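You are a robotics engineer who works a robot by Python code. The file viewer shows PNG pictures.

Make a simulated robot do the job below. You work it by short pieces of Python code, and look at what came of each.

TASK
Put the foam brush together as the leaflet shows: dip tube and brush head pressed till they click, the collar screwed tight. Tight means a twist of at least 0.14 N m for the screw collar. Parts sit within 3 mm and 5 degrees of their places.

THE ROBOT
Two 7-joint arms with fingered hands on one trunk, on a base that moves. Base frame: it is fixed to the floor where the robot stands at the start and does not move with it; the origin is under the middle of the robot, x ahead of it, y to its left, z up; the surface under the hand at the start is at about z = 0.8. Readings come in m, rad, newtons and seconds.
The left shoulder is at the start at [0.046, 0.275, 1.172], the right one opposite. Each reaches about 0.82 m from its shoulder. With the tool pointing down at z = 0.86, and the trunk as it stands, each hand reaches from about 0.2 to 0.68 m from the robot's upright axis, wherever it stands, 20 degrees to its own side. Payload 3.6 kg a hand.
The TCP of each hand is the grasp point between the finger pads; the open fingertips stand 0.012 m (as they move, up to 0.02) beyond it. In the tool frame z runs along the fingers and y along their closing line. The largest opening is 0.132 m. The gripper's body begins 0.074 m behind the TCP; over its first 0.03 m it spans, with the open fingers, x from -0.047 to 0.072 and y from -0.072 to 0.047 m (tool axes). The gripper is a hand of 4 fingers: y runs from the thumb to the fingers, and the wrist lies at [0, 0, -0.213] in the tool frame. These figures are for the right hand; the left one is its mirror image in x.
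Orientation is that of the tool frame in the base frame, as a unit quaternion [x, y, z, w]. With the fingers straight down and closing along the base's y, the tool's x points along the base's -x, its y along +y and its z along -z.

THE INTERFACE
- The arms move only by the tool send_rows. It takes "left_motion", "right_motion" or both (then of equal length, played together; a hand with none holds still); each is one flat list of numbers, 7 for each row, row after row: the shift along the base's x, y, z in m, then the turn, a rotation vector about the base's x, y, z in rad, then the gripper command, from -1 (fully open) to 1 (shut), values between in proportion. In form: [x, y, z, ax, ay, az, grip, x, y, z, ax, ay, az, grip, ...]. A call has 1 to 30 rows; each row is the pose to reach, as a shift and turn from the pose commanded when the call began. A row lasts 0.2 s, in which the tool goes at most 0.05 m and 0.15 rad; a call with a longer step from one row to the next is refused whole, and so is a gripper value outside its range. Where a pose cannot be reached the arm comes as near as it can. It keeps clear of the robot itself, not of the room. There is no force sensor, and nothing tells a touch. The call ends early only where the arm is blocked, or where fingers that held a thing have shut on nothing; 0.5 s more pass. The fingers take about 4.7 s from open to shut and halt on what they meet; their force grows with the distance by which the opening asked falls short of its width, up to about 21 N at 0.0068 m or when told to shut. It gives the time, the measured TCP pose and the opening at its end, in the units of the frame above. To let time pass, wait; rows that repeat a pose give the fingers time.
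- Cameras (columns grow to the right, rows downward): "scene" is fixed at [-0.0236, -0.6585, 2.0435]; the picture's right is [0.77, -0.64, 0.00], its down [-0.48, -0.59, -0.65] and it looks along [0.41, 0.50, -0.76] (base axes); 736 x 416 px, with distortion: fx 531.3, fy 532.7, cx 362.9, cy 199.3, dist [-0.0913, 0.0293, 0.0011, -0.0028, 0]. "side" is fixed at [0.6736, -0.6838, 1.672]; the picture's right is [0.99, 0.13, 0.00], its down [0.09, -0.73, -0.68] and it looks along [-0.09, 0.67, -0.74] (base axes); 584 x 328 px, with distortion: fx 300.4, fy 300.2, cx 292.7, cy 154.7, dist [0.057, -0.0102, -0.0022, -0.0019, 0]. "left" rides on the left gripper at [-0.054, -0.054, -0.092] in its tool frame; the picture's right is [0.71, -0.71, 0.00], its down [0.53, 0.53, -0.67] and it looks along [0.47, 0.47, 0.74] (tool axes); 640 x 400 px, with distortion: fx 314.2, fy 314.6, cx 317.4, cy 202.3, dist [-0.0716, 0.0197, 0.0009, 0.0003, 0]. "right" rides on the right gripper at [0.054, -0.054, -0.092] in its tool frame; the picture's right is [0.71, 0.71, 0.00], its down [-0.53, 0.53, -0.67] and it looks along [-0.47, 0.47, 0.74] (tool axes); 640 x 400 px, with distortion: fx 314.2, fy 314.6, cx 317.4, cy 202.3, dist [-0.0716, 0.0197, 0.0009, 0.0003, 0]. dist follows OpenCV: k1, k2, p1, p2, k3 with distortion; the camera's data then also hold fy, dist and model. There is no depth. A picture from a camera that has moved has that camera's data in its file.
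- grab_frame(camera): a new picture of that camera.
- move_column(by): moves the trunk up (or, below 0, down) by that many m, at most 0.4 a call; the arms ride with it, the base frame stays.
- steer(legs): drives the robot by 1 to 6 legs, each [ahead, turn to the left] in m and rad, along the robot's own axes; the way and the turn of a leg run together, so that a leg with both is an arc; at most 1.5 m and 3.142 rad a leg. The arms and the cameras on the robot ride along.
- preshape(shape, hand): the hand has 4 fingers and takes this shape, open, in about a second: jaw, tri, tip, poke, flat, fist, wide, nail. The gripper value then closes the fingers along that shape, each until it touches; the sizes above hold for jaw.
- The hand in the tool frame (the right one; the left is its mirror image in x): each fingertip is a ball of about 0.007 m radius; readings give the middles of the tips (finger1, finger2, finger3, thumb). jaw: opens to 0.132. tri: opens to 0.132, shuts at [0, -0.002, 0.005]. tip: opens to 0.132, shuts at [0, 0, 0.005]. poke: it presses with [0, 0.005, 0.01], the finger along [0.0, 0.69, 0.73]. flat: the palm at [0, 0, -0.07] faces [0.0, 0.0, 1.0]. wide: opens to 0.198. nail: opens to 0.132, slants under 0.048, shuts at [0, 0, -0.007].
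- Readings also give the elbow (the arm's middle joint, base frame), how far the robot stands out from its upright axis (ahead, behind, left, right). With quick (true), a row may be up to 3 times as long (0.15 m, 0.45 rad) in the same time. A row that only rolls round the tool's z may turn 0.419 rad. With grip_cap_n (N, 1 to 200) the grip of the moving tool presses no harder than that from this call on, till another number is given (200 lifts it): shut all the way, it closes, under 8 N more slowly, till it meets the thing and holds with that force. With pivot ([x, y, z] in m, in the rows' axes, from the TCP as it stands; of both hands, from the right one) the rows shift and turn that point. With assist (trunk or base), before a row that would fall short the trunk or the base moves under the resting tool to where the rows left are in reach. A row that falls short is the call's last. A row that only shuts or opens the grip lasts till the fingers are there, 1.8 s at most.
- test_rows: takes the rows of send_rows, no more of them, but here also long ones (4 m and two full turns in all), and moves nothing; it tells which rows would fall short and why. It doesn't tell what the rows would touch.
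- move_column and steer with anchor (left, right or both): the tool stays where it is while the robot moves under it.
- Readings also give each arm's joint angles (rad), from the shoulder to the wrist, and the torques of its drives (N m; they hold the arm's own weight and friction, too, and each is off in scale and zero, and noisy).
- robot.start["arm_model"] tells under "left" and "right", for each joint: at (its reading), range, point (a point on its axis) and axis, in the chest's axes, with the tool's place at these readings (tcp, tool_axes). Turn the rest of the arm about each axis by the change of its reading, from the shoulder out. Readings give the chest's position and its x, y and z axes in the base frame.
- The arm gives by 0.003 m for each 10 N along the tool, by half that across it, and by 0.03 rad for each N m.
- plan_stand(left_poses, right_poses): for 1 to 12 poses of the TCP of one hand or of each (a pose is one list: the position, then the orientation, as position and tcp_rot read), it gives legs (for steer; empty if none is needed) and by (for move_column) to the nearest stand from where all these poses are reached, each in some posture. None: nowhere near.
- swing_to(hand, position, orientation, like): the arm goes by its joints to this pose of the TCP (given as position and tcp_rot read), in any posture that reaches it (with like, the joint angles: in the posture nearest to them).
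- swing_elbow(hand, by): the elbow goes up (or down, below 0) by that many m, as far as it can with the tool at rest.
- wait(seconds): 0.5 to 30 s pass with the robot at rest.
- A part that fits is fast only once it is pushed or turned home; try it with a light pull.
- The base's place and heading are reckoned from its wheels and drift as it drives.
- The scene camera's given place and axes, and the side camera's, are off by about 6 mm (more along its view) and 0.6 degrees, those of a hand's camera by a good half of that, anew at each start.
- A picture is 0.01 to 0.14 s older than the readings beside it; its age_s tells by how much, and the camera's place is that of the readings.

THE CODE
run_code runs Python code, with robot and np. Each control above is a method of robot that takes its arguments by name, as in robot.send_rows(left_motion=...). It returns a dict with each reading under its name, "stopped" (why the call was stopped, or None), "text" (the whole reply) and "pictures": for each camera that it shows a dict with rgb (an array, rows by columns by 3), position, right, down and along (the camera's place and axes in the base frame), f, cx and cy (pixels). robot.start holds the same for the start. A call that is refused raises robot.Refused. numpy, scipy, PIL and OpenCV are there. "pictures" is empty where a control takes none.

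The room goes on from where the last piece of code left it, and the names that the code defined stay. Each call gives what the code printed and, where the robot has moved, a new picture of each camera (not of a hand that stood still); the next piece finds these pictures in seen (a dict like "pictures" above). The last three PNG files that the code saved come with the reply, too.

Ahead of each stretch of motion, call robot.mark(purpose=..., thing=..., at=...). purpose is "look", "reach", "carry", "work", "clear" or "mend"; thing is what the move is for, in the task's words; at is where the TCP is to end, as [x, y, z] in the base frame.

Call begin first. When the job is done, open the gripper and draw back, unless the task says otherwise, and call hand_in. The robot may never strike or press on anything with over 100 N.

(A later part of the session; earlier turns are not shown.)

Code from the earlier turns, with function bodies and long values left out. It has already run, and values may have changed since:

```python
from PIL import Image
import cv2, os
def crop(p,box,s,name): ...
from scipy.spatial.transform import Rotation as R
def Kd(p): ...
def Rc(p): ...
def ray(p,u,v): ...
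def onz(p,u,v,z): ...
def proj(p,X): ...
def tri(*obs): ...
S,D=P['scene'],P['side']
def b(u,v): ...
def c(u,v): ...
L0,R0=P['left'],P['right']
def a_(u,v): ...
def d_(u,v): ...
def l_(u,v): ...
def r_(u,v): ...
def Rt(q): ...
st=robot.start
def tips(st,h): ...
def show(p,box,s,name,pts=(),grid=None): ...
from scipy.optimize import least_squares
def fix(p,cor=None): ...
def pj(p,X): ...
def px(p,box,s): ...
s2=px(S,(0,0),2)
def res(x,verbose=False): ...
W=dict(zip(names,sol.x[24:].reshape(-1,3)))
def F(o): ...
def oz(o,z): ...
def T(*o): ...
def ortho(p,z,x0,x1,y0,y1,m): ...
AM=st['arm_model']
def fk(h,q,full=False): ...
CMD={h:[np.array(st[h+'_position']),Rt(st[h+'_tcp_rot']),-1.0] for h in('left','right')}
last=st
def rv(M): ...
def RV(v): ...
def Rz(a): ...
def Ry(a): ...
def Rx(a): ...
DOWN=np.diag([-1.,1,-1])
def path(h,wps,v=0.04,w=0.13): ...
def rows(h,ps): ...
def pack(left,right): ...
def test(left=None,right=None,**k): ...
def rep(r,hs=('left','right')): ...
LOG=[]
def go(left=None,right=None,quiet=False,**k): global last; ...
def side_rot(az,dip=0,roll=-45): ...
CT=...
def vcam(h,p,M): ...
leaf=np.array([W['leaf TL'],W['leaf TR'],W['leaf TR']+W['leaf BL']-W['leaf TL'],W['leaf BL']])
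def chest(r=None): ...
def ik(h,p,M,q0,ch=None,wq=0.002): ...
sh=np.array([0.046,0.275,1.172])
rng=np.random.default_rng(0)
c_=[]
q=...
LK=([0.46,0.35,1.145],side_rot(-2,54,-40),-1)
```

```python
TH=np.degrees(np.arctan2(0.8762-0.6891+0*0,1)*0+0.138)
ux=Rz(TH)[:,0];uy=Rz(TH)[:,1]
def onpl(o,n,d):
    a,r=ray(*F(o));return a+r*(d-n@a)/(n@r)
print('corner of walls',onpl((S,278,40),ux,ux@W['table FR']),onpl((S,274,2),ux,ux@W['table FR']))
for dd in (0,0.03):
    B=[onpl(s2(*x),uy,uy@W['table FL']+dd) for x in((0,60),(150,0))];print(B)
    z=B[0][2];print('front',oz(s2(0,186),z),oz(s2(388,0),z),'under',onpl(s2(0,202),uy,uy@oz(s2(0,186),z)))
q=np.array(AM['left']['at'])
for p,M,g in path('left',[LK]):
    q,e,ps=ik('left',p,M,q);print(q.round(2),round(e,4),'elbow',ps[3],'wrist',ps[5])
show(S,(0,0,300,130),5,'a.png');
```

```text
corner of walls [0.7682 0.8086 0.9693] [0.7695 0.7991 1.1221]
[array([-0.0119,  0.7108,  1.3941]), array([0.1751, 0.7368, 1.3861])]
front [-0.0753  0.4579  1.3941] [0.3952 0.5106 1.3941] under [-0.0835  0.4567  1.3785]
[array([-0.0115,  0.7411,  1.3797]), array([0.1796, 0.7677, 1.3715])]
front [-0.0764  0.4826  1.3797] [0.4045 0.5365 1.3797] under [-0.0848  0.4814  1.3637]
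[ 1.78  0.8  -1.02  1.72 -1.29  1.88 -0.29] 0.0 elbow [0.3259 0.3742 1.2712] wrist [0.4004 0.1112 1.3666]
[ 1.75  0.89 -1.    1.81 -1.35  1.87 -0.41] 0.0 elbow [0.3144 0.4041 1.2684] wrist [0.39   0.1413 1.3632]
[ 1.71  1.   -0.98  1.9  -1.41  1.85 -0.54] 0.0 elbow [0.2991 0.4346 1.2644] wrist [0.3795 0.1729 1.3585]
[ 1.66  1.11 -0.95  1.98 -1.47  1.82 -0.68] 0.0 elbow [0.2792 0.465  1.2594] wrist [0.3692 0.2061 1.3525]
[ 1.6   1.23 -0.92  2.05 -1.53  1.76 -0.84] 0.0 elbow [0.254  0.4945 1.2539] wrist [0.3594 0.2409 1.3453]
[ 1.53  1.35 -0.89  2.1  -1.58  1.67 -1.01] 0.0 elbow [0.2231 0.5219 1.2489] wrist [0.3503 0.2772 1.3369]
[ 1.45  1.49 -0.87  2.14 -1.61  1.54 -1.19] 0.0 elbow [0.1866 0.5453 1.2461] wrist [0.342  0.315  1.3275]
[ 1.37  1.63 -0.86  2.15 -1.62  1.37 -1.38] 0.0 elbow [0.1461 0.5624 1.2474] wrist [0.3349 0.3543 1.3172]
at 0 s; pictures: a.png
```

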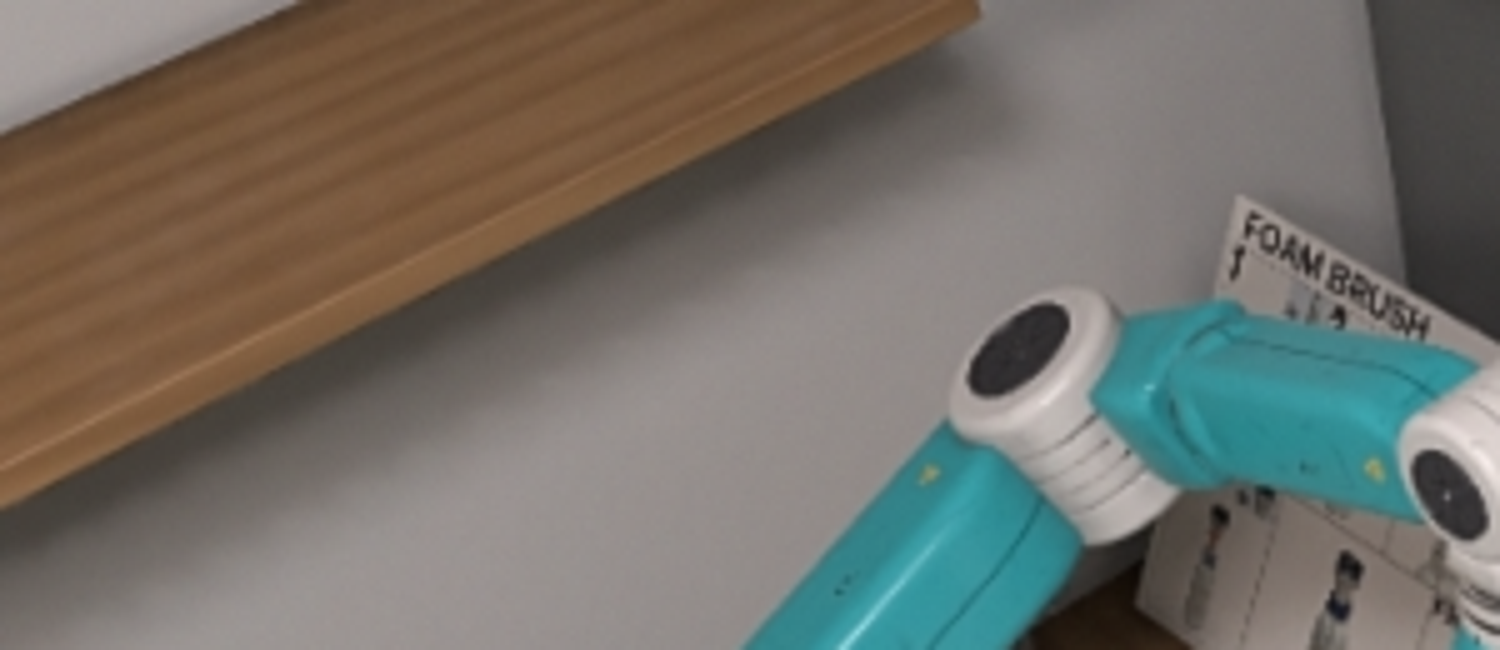

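```python
def f(x):
    M=side_rot(*(x[3:]*100));w=x[:3]-0.213*M[:,2]
    uv=pj(vcam('left',x[:3],M),leaf)
    return np.r_[(uv-[[245,315],[180,25],[445,12],[400,275]]).ravel()/10,max(0,w[2]-1.23)*500,max(0,0.285-np.linalg.norm(w-sh))*500,max(0,x[0]-0.48)*500]
s=least_squares(f,[0.46,0.35,1.1,0,.45,-.4]);print(s.x)
LK=(s.x[:3],side_rot(*(s.x[3:]*100)),-1);print(pj(vcam('left',LK[0],LK[1]),leaf).round())
q=np.array(AM['left']['at'])
for p,M,g in path('left',[LK]):
    q,e,ps=ik('left',p,M,q);print(q.round(2),round(e,4),'elbow',ps[3],'wrist',ps[5])
print(test(left=path('left',[LK]))['text'])
```

```text
[ 0.4728  0.3328  1.0831  0.0761  0.4412 -0.4486]
[[238. 314.]
 [149.  36.]
 [478.  20.]
 [405. 277.]]
[ 1.78  0.79 -1.04  1.73 -1.32  1.87 -0.27] 0.0 elbow [0.3274 0.3713 1.2698] wrist [0.3986 0.1051 1.3585]
[ 1.74  0.87 -1.04  1.84 -1.4   1.86 -0.36] 0.0 elbow [0.3179 0.3987 1.2656] wrist [0.3862 0.1292 1.3461]
[ 1.7   0.97 -1.04  1.95 -1.5   1.83 -0.46] 0.0 elbow [0.3051 0.4271 1.2604] wrist [0.3737 0.155  1.3316]
[ 1.66  1.07 -1.05  2.06 -1.6   1.79 -0.56] 0.0 elbow [0.2881 0.456  1.2541] wrist [0.3615 0.1827 1.3151]
[ 1.6   1.18 -1.05  2.16 -1.71  1.72 -0.67] 0.0 elbow [0.2661 0.485  1.2473] wrist [0.3498 0.2123 1.2966]
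[ 1.53  1.3  -1.06  2.24 -1.83  1.62 -0.78] 0.0 elbow [0.2384 0.5129 1.2406] wrist [0.339  0.2438 1.2764]
[ 1.45  1.43 -1.07  2.31 -1.95  1.49 -0.89] 0.0 elbow [0.205  0.5379 1.2354] wrist [0.3295 0.2773 1.2545]
[ 1.36  1.56 -1.08  2.35 -2.08  1.31 -0.99] 0.0 elbow [0.1675 0.5578 1.2334] wrist [0.3213 0.3126 1.2313]
every row is in reach
left fingertips at the last pose, as now bent (base frame): [[0.518, 0.287, 1.118], [0.505, 0.39, 1.118], [0.434, 0.38, 1.044], [0.447, 0.278, 1.044]]
at 0 s; pictures: scene, side
```

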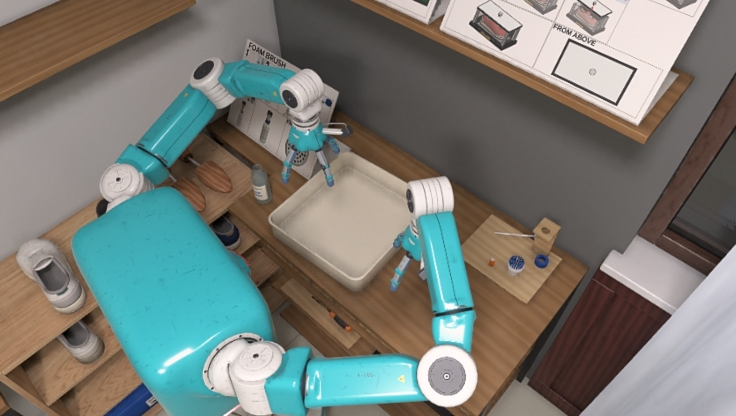

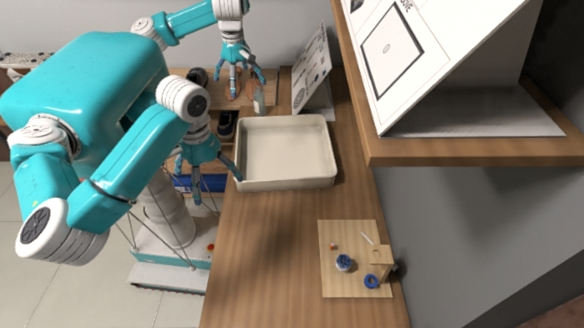

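```python
LK=(np.array([0.47,0.32,1.085]),side_rot(8,44,-45),-1)
robot.mark(purpose='look',thing='leaflet',at=LK[0].tolist())
r=go(left=path('left',[LK]))
PICS=[S,D,L0,R0]
def grab(cam,n=3):
    ps=[robot.grab_frame(camera=cam)['pictures'][cam] for _ in range(n)]
    p=dict(ps[-1]);p['rgb']=np.mean([x['rgb'] for x in ps],0).round().astype(np.uint8);p['cam']=cam;p['state']={k:v for k,v in last.items() if k!='pictures'};PICS.append(p);return p
L1=grab('left')
def rect(p,o,ex,ey,w,h):
    G=o+np.linspace(-.03,1.03,w)[None,:,None]*ex+np.linspace(-.03,1.03,h)[:,None,None]*ey
    uv=pj(fix(p),G.reshape(-1,3)).reshape(h,w,2).astype(np.float32)
    return cv2.remap(p['rgb'],uv[...,0],uv[...,1],cv2.INTER_LANCZOS4)
Image.fromarray(rect(L1,leaf[0],leaf[1]-leaf[0],leaf[3]-leaf[0],1500,1080)).save('a.png')
```

```text
t 2.9 stopped None
left [0.4692 0.321  1.087 ] err [-0.0008  0.001   0.002 ] rot err [-0.0026  0.0002 -0.0009] w 0.1316
  q [1.491, 1.546, -1.206, 2.368, -2.075, 1.321, -0.934] tau [9.29, 3.7, 6.11, -0.7, -0.35, 0.06, 0.14] elbow [0.1749, 0.5497, 1.247]
  tips [[-0.0729, 0.0001, 0.0048], [-0.0001, 0.0732, 0.0051], [0.0728, 0.0001, 0.0051], [0.0009, -0.0731, 0.0048]]
base [-0.0021, 0.0011, -0.002] chest [0.0064, -0.0001, 1.1475] [0.0293, 0.0, 0.9996] [-0.425, 0.251]
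at 3 s; pictures: scene, left, side, a.png
```

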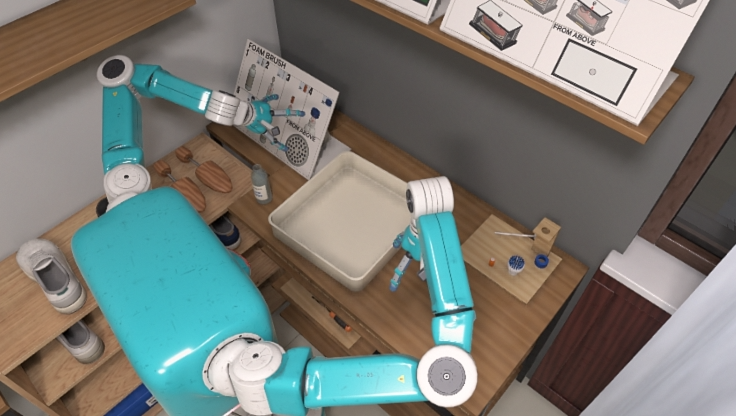

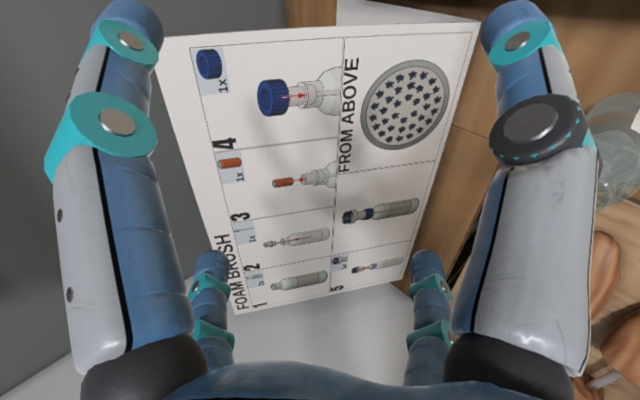

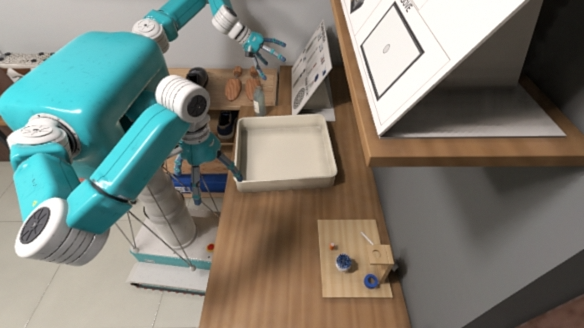

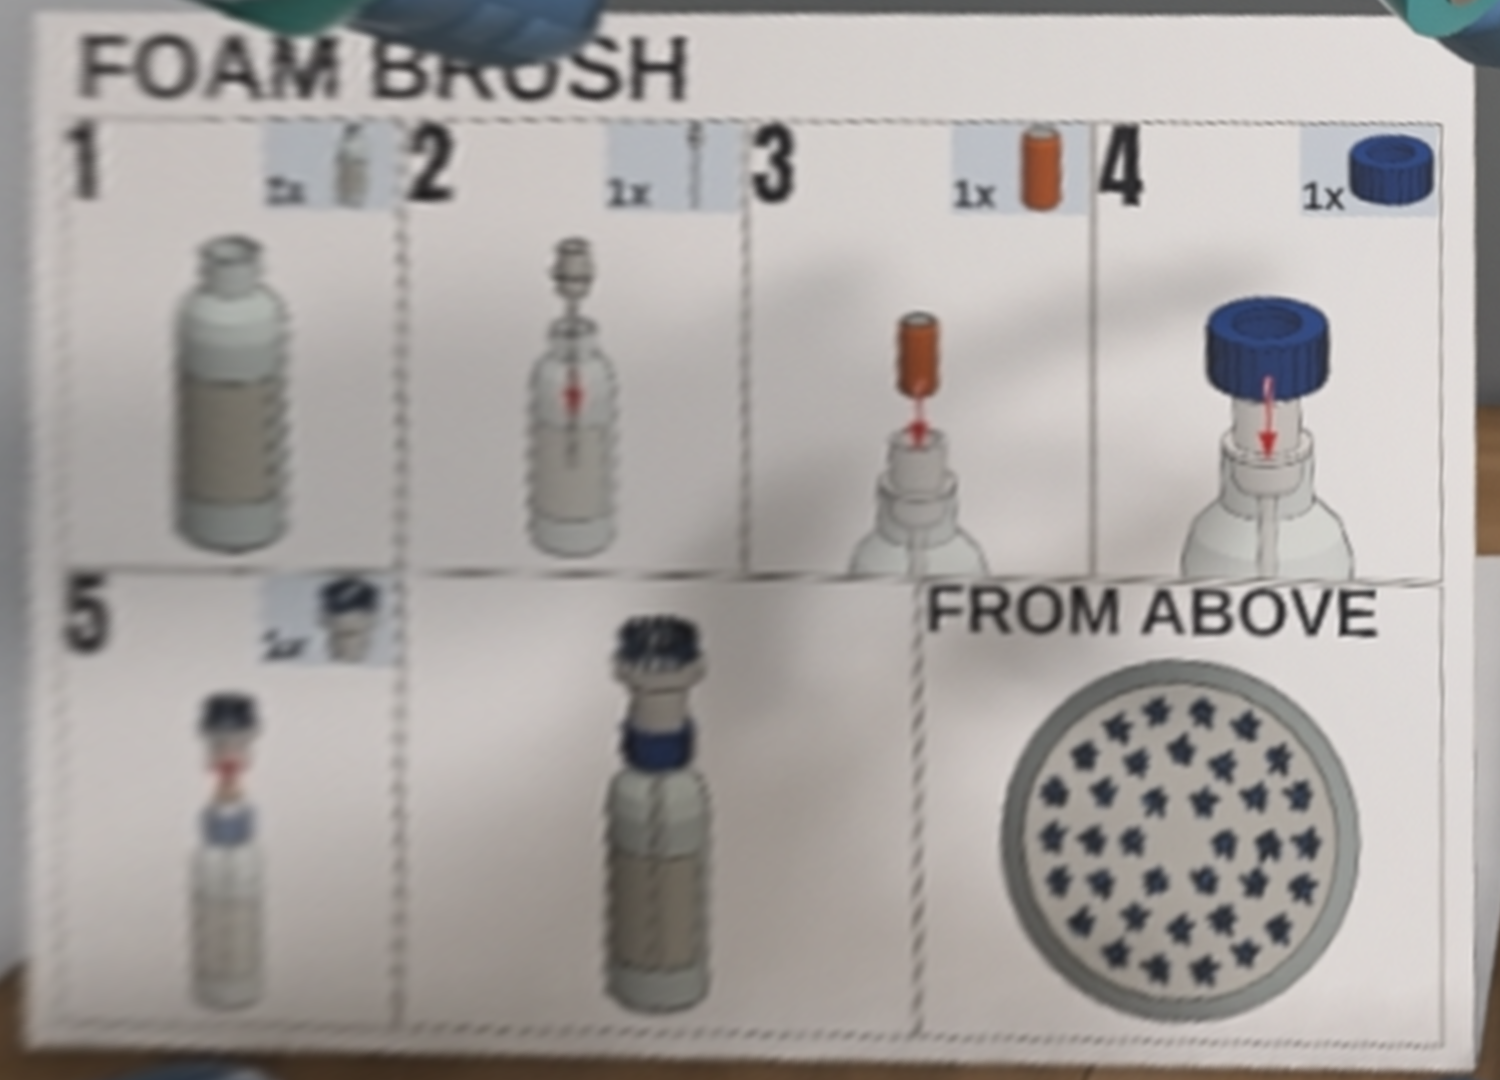

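```python
S1=grab('scene',6);D1=grab('side',6)
show(S1,(480,205,570,290),12,'a.png');show(D1,(325,220,410,300),12,'b.png')
im=rect(L1,leaf[0]+(leaf[1]-leaf[0])*.25+(leaf[3]-leaf[0])*.1,(leaf[1]-leaf[0])*.75,(leaf[3]-leaf[0])*.48,1560,720);Image.fromarray(im).save('c.png')
def pose(p,M): return [float(x) for x in (*p,*R.from_matrix(M).as_quat())]
def tilt(az,t,yaw=0):
    "tool leaning by t deg so that the fingers point toward azimuth az"
    return Rz(az)@Ry(-t)@Rz(-az)@Rz(yaw)@DOWN
print('head',oz(c(772,512),0.812),oz(b(685,290),0.812))
for n,k in [('tube R',dict(right_poses=[pose([0.86,-0.227,0.815],tilt(8,10))])),('tube R20',dict(right_poses=[pose([0.86,-0.227,0.815],tilt(8,20))])),('tube L',dict(left_poses=[pose([0.86,-0.227,0.815],tilt(8,10))])),
 ('collar R',dict(right_poses=[pose([0.85,-0.343,0.815],tilt(20,40))])),('orange R',dict(right_poses=[pose([0.74,-0.258,0.825],DOWN),pose([0.771,-0.312,0.835],DOWN)])),
 ('both',dict(right_poses=[pose([0.86,-0.227,0.815],tilt(8,10))],left_poses=[pose([0.52,-0.25,0.87],side_rot(-40))]))]:
    print(n,robot.plan_stand(**k)['text'])
print(test(right=path('right',[([0.72,-0.26,0.83],DOWN,-1,-10)]))['text'])
print(test(right=path('right',[([0.78,-0.26,0.83],DOWN,-1,-10)]))['text'])
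print(test(right=path('right',[([0.86,-0.227,0.82],tilt(8,10),-1,-10)]))['text'])
```

```text
head [ 0.9255 -0.2976  0.812 ] [ 0.9067 -0.278   0.812 ]
tube R legs: [[0.0, -1.25], [0.2372, 0.0], [0.0, 2.297]]
by: -0.2
tube R20 legs: [[0.0, -1.25], [0.2372, 0.0], [0.0, 2.297]]
by: 0.0
tube L legs: [[0.0, -1.25], [0.2372, 0.0], [0.0, 0.202]]
by: -0.2
collar R legs: [[0.0, -1.107], [0.1677, 0.0], [0.0, 1.63]]
by: -0.1
orange R legs: [[0.0, -1.107], [0.1677, 0.0], [0.0, 1.63]]
by: -0.2
both legs: [[0.0, -1.374], [0.3824, 0.0], [0.0, 2.421]]
by: -0.3
right hand would fall short: row 8, 9, 10 (row 8: the arm is stretched; short by 0.016 m and 0.0 rad; no clear posture reaches the last pose from here; it does with the base 0.1 m ahead and 0.0 to the left and the trunk moved by -0.15; with assist the robot looks for a place from which the rows are in reach)
right fingertips at the last pose, as now bent (base frame): [[0.647, -0.261, 0.826], [0.719, -0.189, 0.826], [0.791, -0.261, 0.827], [0.719, -0.334, 0.827]]
right hand would fall short: row 7, 8, 9, 10 (row 7: the arm is stretched; short by 0.03 m and 0.0 rad; no clear posture reaches the last pose from here; it does with the base 0.2 m ahead and 0.0 to the left; with assist the robot looks for a place from which the rows are in reach)
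right fingertips at the last pose, as now bent (base frame): [[0.707, -0.261, 0.826], [0.779, -0.189, 0.826], [0.851, -0.261, 0.827], [0.779, -0.334, 0.827]]
right hand would fall short: row 6, 7, 8, 9, 10 (row 6: the arm is stretched; short by 0.017 m and 0.0 rad; no clear posture reaches the last pose from here; it does with the base 0.2 m ahead and 0.0 to the left and the trunk moved by -0.15; with assist the robot looks for a place from which the rows are in reach)
right fingertips at the last pose, as now bent (base frame): [[0.789, -0.228, 0.804], [0.859, -0.156, 0.818], [0.93, -0.228, 0.829], [0.86, -0.301, 0.815]]
at 3 s; pictures: scene, side, a.png, b.png, c.png
```

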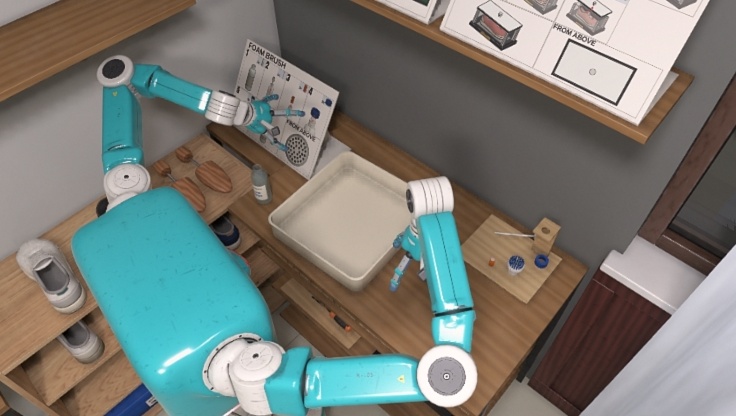

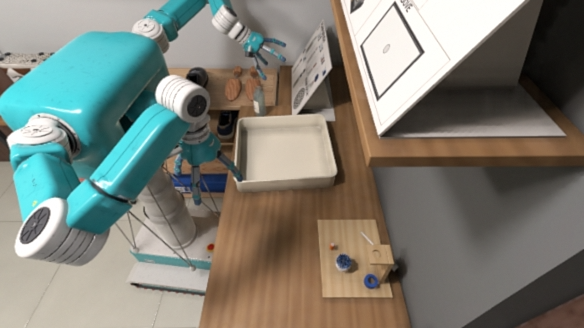

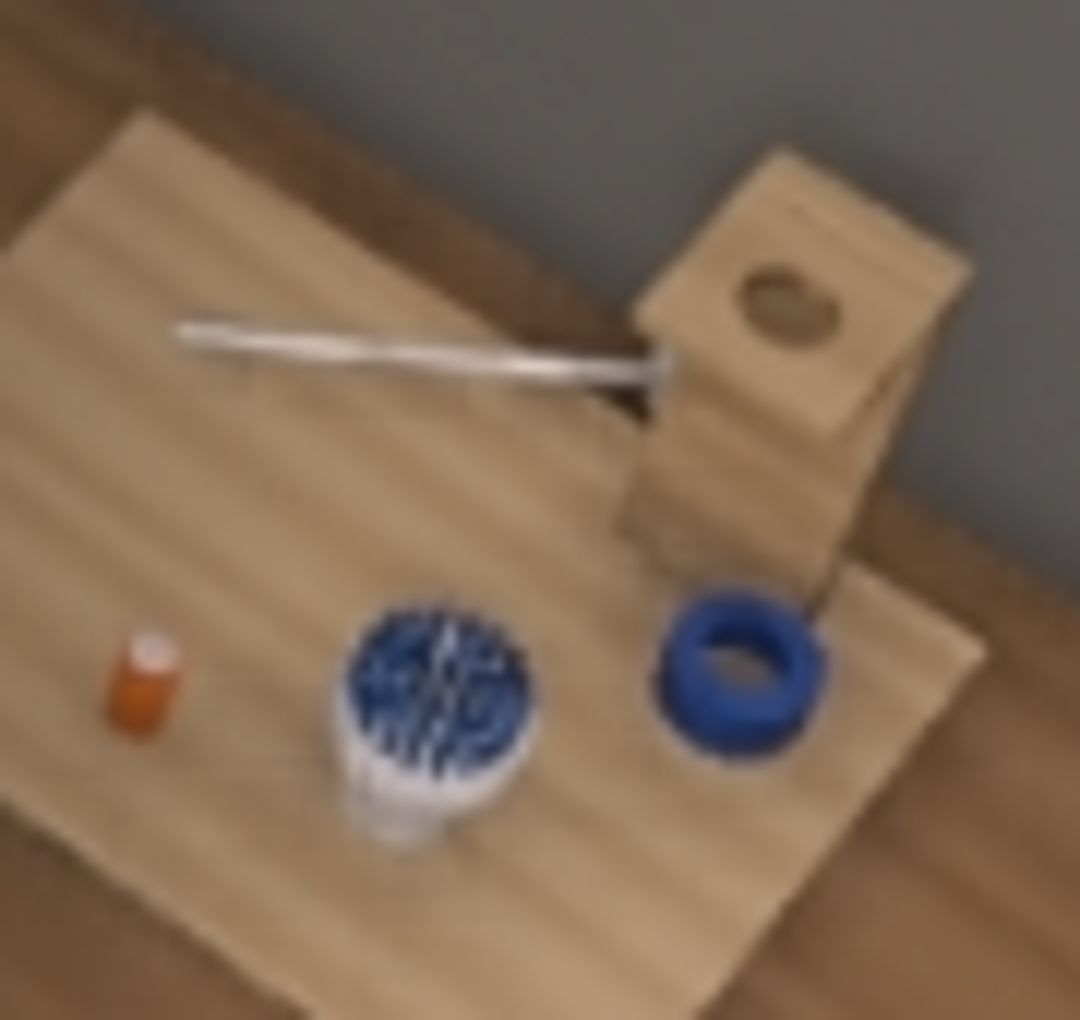

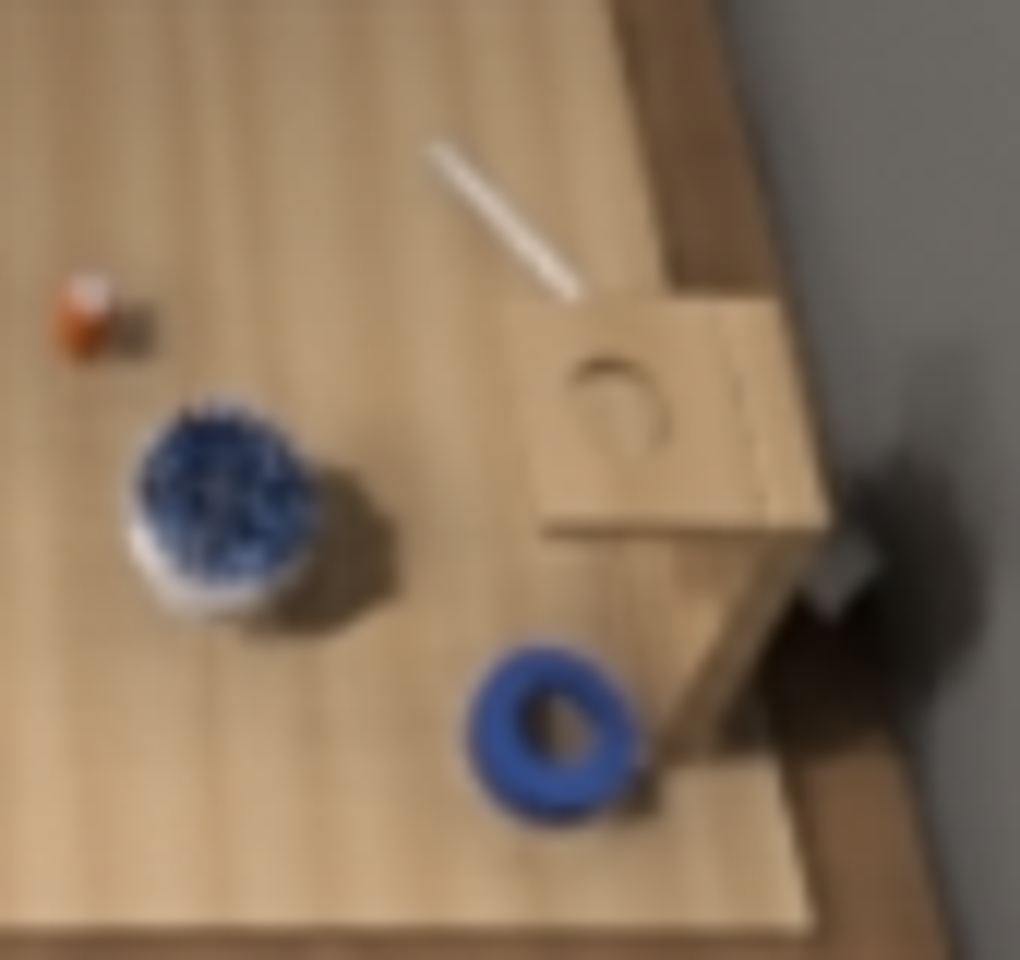

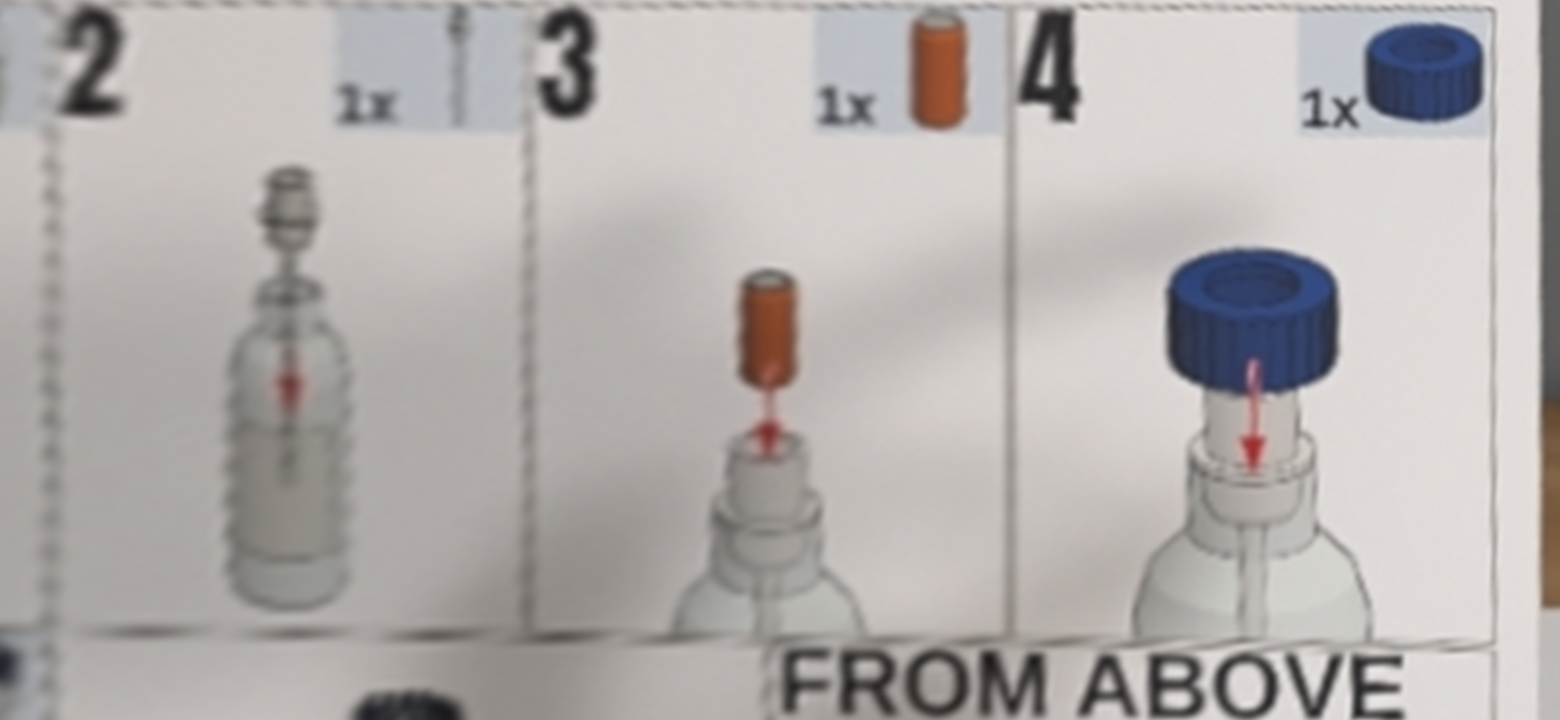

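```python
def G(w): return 1-2*w/0.132
def camrot(h,az):
    "tool straight down, its camera at azimuth az from the tool's axis"
    return Rz(az-(-45 if h=='left' else -135))@DOWN
ps=path('left',[([0.3905,0.3556,0.995],camrot('left',0),G(0.07))])
q=np.array(last['left_joint angles'])
for p,M,g in ps:
    q,e,pp=ik('left',p,M,q);print(q.round(2),round(e,4),'elbow',pp[3])
t=test(left=ps)['text'];print(t)
if t.startswith('every'):
    robot.mark(purpose='reach',thing='bottle',at=[0.3905,0.3556,0.934])
    go(left=ps);L2=grab('left')
    show(fix(L2),(0,0,640,400),2.4,'a.png',list(tips(last,'left'))+[W['bottle top'],[0.3905,0.3556,0.8]])
```

```text
[ 1.49  1.52 -1.21  2.36 -2.04  1.38 -0.83] 0.0 elbow [0.1827 0.5476 1.2449]
[ 1.49  1.5  -1.21  2.34 -1.99  1.43 -0.73] 0.0 elbow [0.1882 0.545  1.2441]
[ 1.5   1.48 -1.21  2.32 -1.94  1.48 -0.64] 0.0 elbow [0.1928 0.5428 1.2431]
[ 1.49  1.47 -1.21  2.3  -1.88  1.51 -0.55] 0.0 elbow [0.1962 0.5412 1.242 ]
[ 1.49  1.46 -1.21  2.28 -1.83  1.53 -0.47] 0.0 elbow [0.1986 0.5402 1.2407]
[ 1.48  1.45 -1.21  2.25 -1.77  1.55 -0.39] 0.0 elbow [0.1998 0.5399 1.2392]
[ 1.47  1.45 -1.21  2.22 -1.72  1.56 -0.31] 0.0 elbow [0.2    0.5402 1.2375]
[ 1.46  1.46 -1.21  2.2  -1.66  1.56 -0.24] 0.0 elbow [0.1991 0.5413 1.2356]
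[ 1.45  1.46 -1.21  2.17 -1.61  1.56 -0.17] 0.0 elbow [0.1972 0.5429 1.2337]
[ 1.43  1.47 -1.22  2.14 -1.55  1.55 -0.1 ] 0.0 elbow [0.1943 0.545  1.2316]
[ 1.41  1.48 -1.22  2.12 -1.5   1.53 -0.04] 0.0 elbow [0.1905 0.5476 1.2296]
[ 1.39  1.5  -1.22  2.1  -1.44  1.51  0.02] 0.0 elbow [0.1858 0.5505 1.2276]
[ 1.36  1.52 -1.23  2.07 -1.39  1.49  0.07] 0.0 elbow [0.1802 0.5537 1.2257]
every row is in reach
left fingertips at the last pose, as now bent (base frame): [[0.442, 0.407, 0.992], [0.338, 0.408, 0.991], [0.338, 0.304, 0.991], [0.442, 0.304, 0.991]]
t 6.0 stopped None
left [0.3892 0.3562 0.9957] err [-0.0013  0.0006  0.0007] rot err [ 0.0041 -0.0048  0.0031] w 0.0707
  q [1.368, 1.525, -1.222, 2.084, -1.384, 1.496, 0.077] tau [10.12, 3.96, 6.65, -0.81, 0.07, 0.12, 0.05] elbow [0.1784, 0.5518, 1.2256]
  tips [[-0.0408, -0.0002, 0.005], [-0.0001, 0.0413, 0.0052], [0.0409, 0.0005, 0.005], [-0.0002, -0.0434, 0.0049]]
base [-0.0021, 0.0011, -0.002] chest [0.0061, 0.0001, 1.1481] [0.0297, 0.0, 0.9996] [-0.425, 0.251]
at 6 s; pictures: scene, left, side, a.png
```

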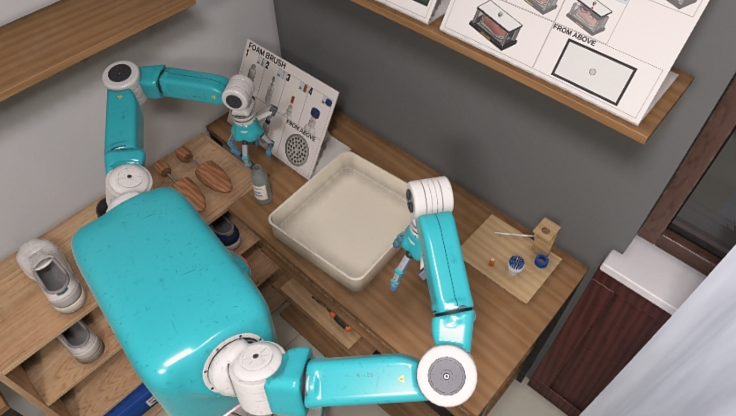

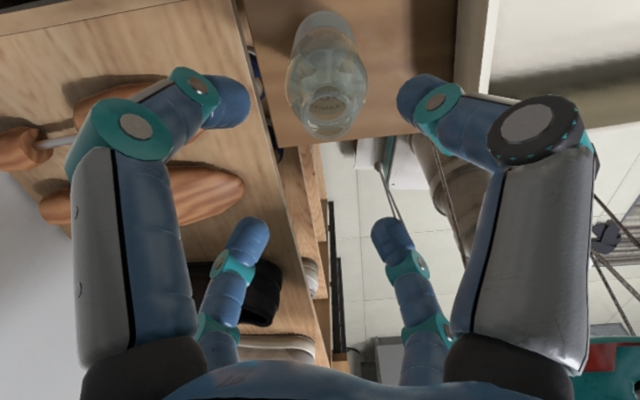

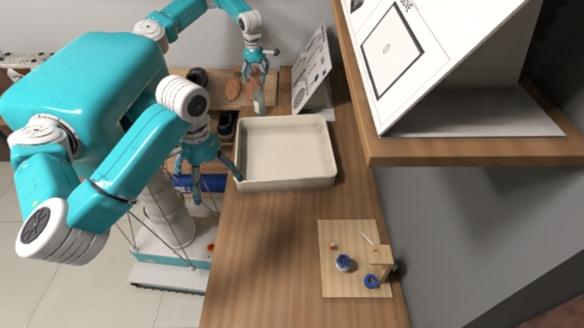

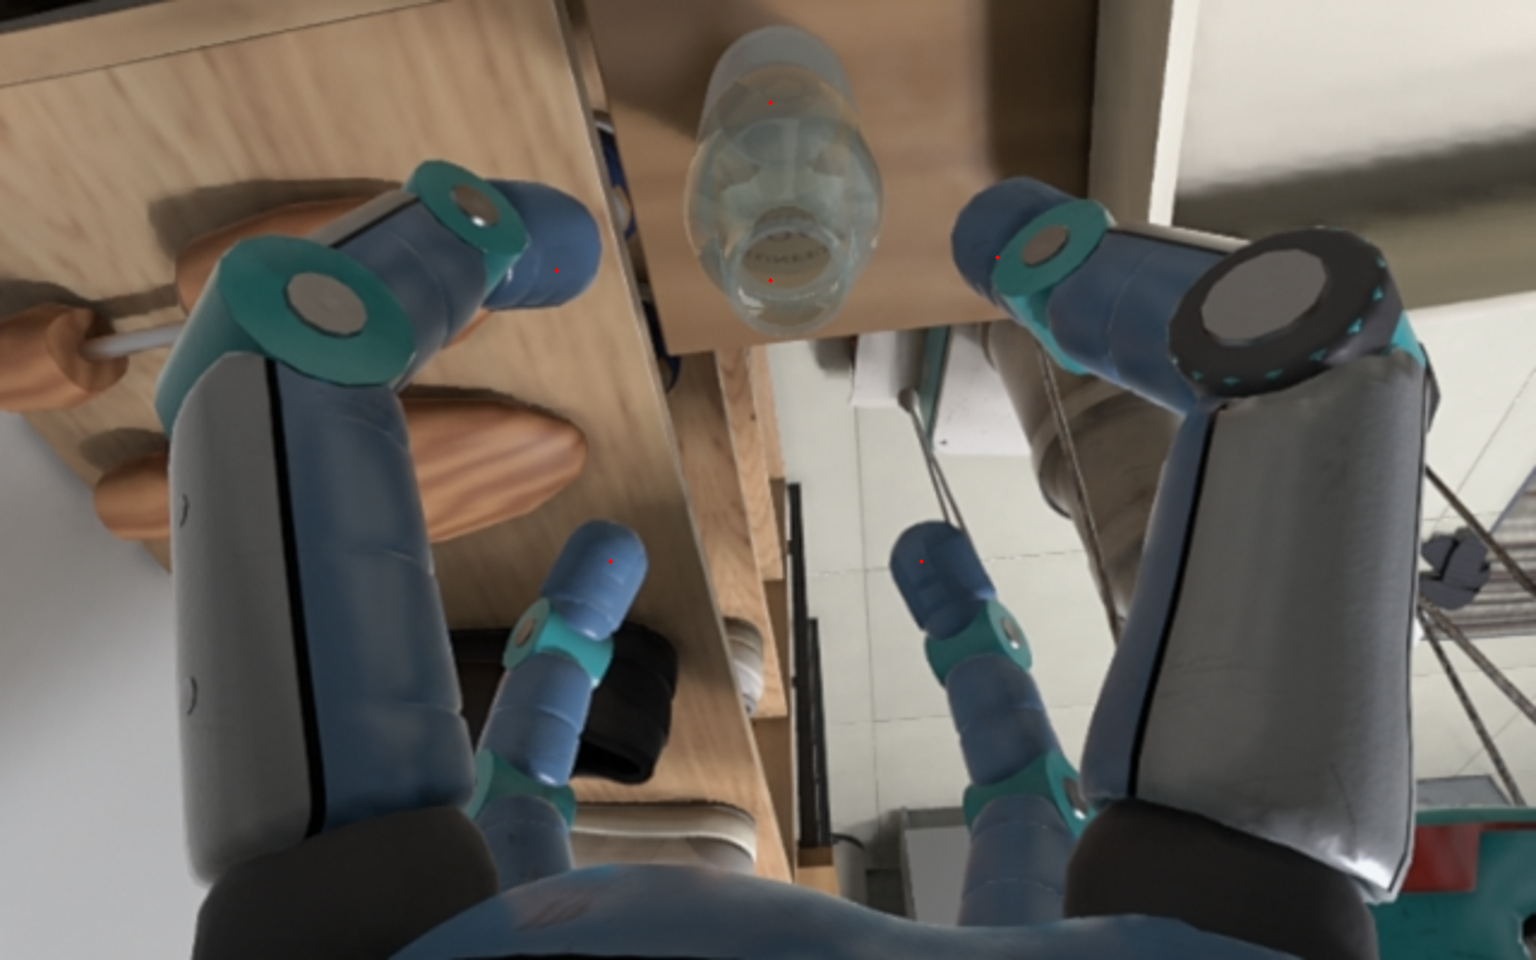

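```python
def circ(c,r,M=np.eye(3),n=48):
    a=np.linspace(0,2*np.pi,n,endpoint=False);return np.array(c)+r*np.stack([np.cos(a),np.sin(a),0*a],1)@M.T
def draw(p,box,s,name,curves=(),raw=False):
    im=show(p,box,s,None);q=p if raw else fix(p)
    for k,cv in enumerate(curves):
        col=[(255,0,0),(0,255,0),(255,255,0),(255,0,255),(0,255,255)][k%5]
        for u,v in pj(q,np.array(cv)):
            if abs(u)<3000 and abs(v)<3000: cv2.circle(im,(int(round((u+.5-box[0])*s)),int(round((v+.5-box[1])*s))),1,col,-1)
    if name: Image.fromarray(im).save(name)
    return im
def cat(ims,name):
    h=max(i.shape[0] for i in ims);Image.fromarray(np.hstack([np.pad(i,((0,h-i.shape[0]),(0,4),(0,0))) for i in ims])).save(name)
def bottle(x,y,z=0.8,H=0.138,rb=0.0235,rn=0.012): return [circ([x,y,z],rb),circ([x,y,z+H-0.036],rb),circ([x,y,z+H-0.017],rn),circ([x,y,z+H],rn)]
Bm=bottle(0.3915,0.3525)
cat([draw(L2,(270,0,390,160),6,None,Bm),draw(L0,(160,125,240,225),9,None,Bm)],'a.png')
cat([draw(S,(240,155,285,215),12,None,Bm),draw(D,(245,78,275,125),14,None,Bm),draw(R0,(525,230,590,315),9,None,Bm)],'b.png')
```

```text
at 6 s; pictures: a.png, b.png
```

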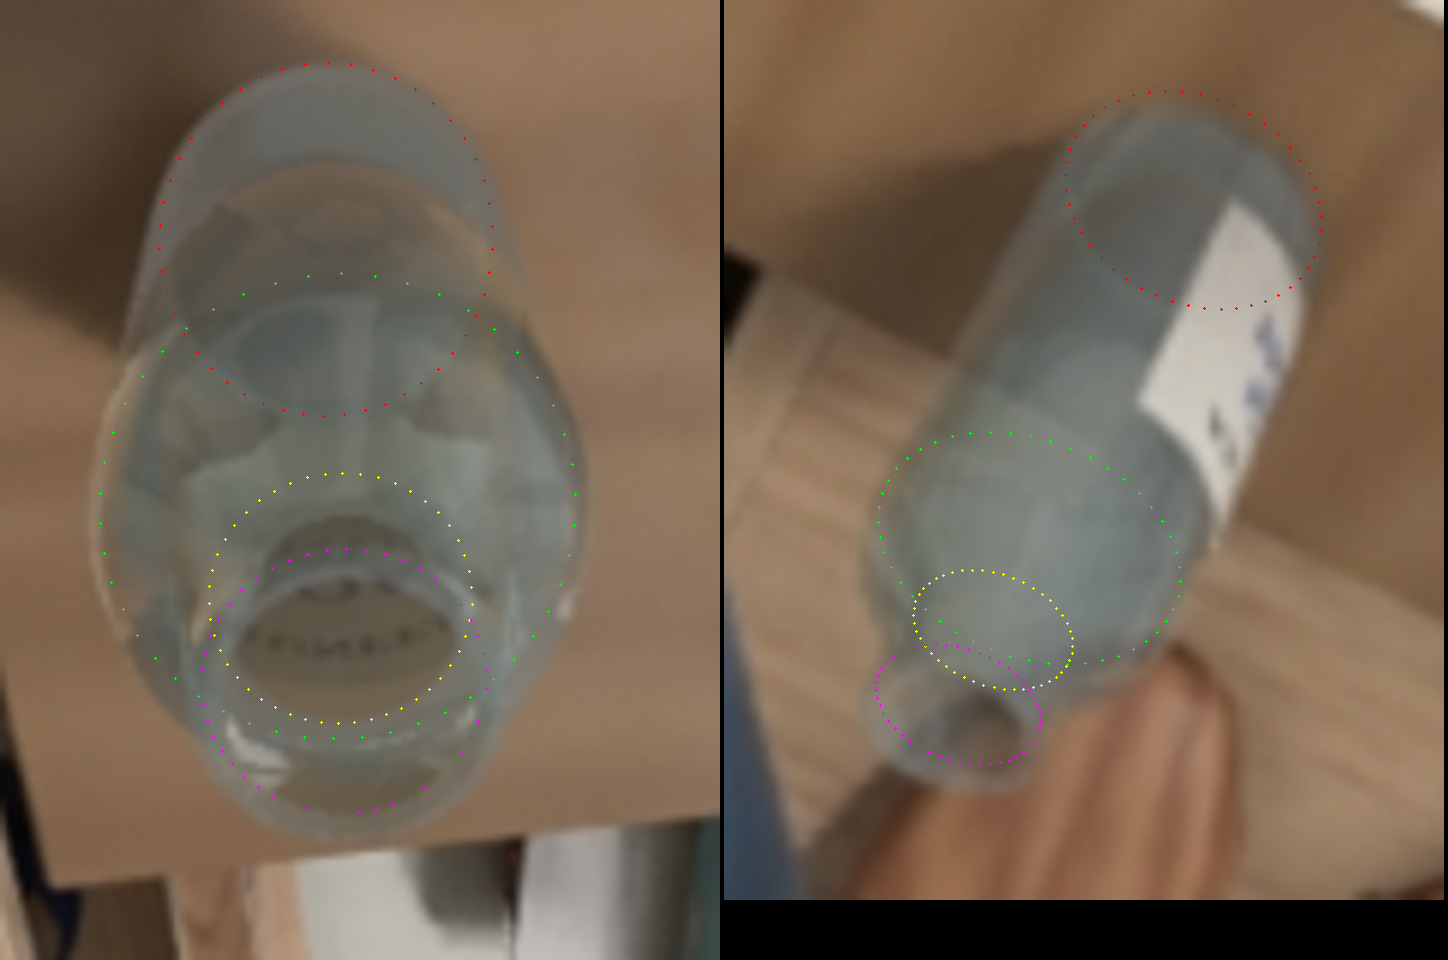

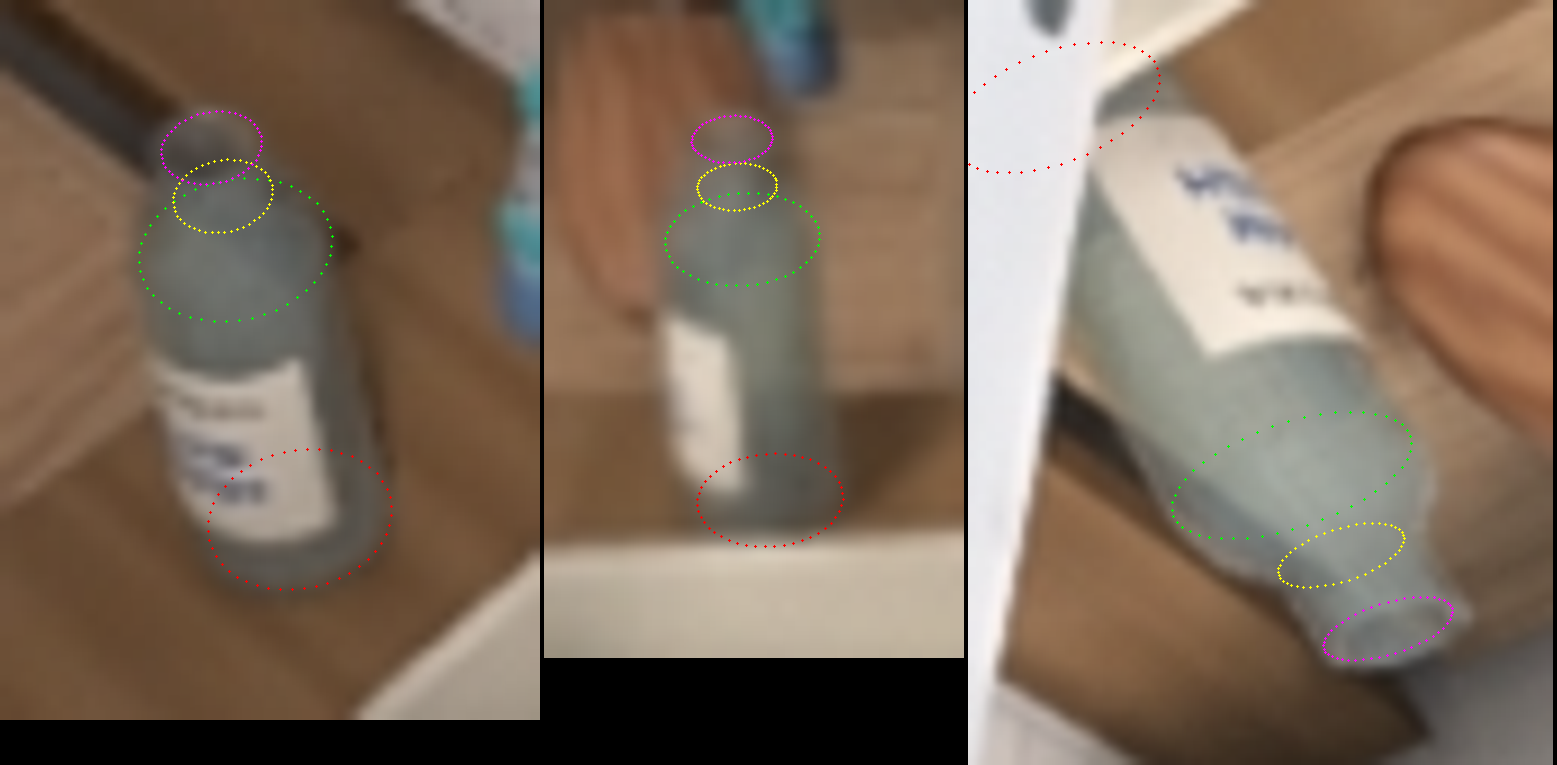

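```python
robot.mark(purpose='reach',thing='bottle',at=[0.392,0.3525,0.9345])
go(left=path('left',[([0.392,0.3525,0.955],None,G(0.055),-3),([0.392,0.3525,0.9345],None,G(0.042),-3),(None,None,1,-1),(None,None,1,-1)]),grip_cap_n=10)
L3=grab('left')
show(fix(L3),(160,0,480,300),4,'a.png',list(tips(last,'left')));
```

```text
t 9.2 stopped None
left [0.3915 0.3534 0.9362] err [-0.0005  0.0009  0.0017] rot err [ 0.0023 -0.0055  0.0005] w 0.025
  q [1.253, 1.473, -1.272, 2.093, -1.513, 1.382, 0.106] tau [10.49, 4.69, 6.82, 0.08, 0.05, 0.11, 0.09] elbow [0.19, 0.5538, 1.2004]
  tips [[-0.0168, -0.0001, 0.0038], [0.0001, 0.0171, 0.005], [0.0163, -0.0002, 0.0043], [0.0002, -0.0175, 0.0038]]
base [-0.0021, 0.0011, -0.002] chest [0.0061, 0.0001, 1.1481] [0.0297, 0.0, 0.9996] [-0.425, 0.251]
at 9 s; pictures: scene, left, side, a.png
```

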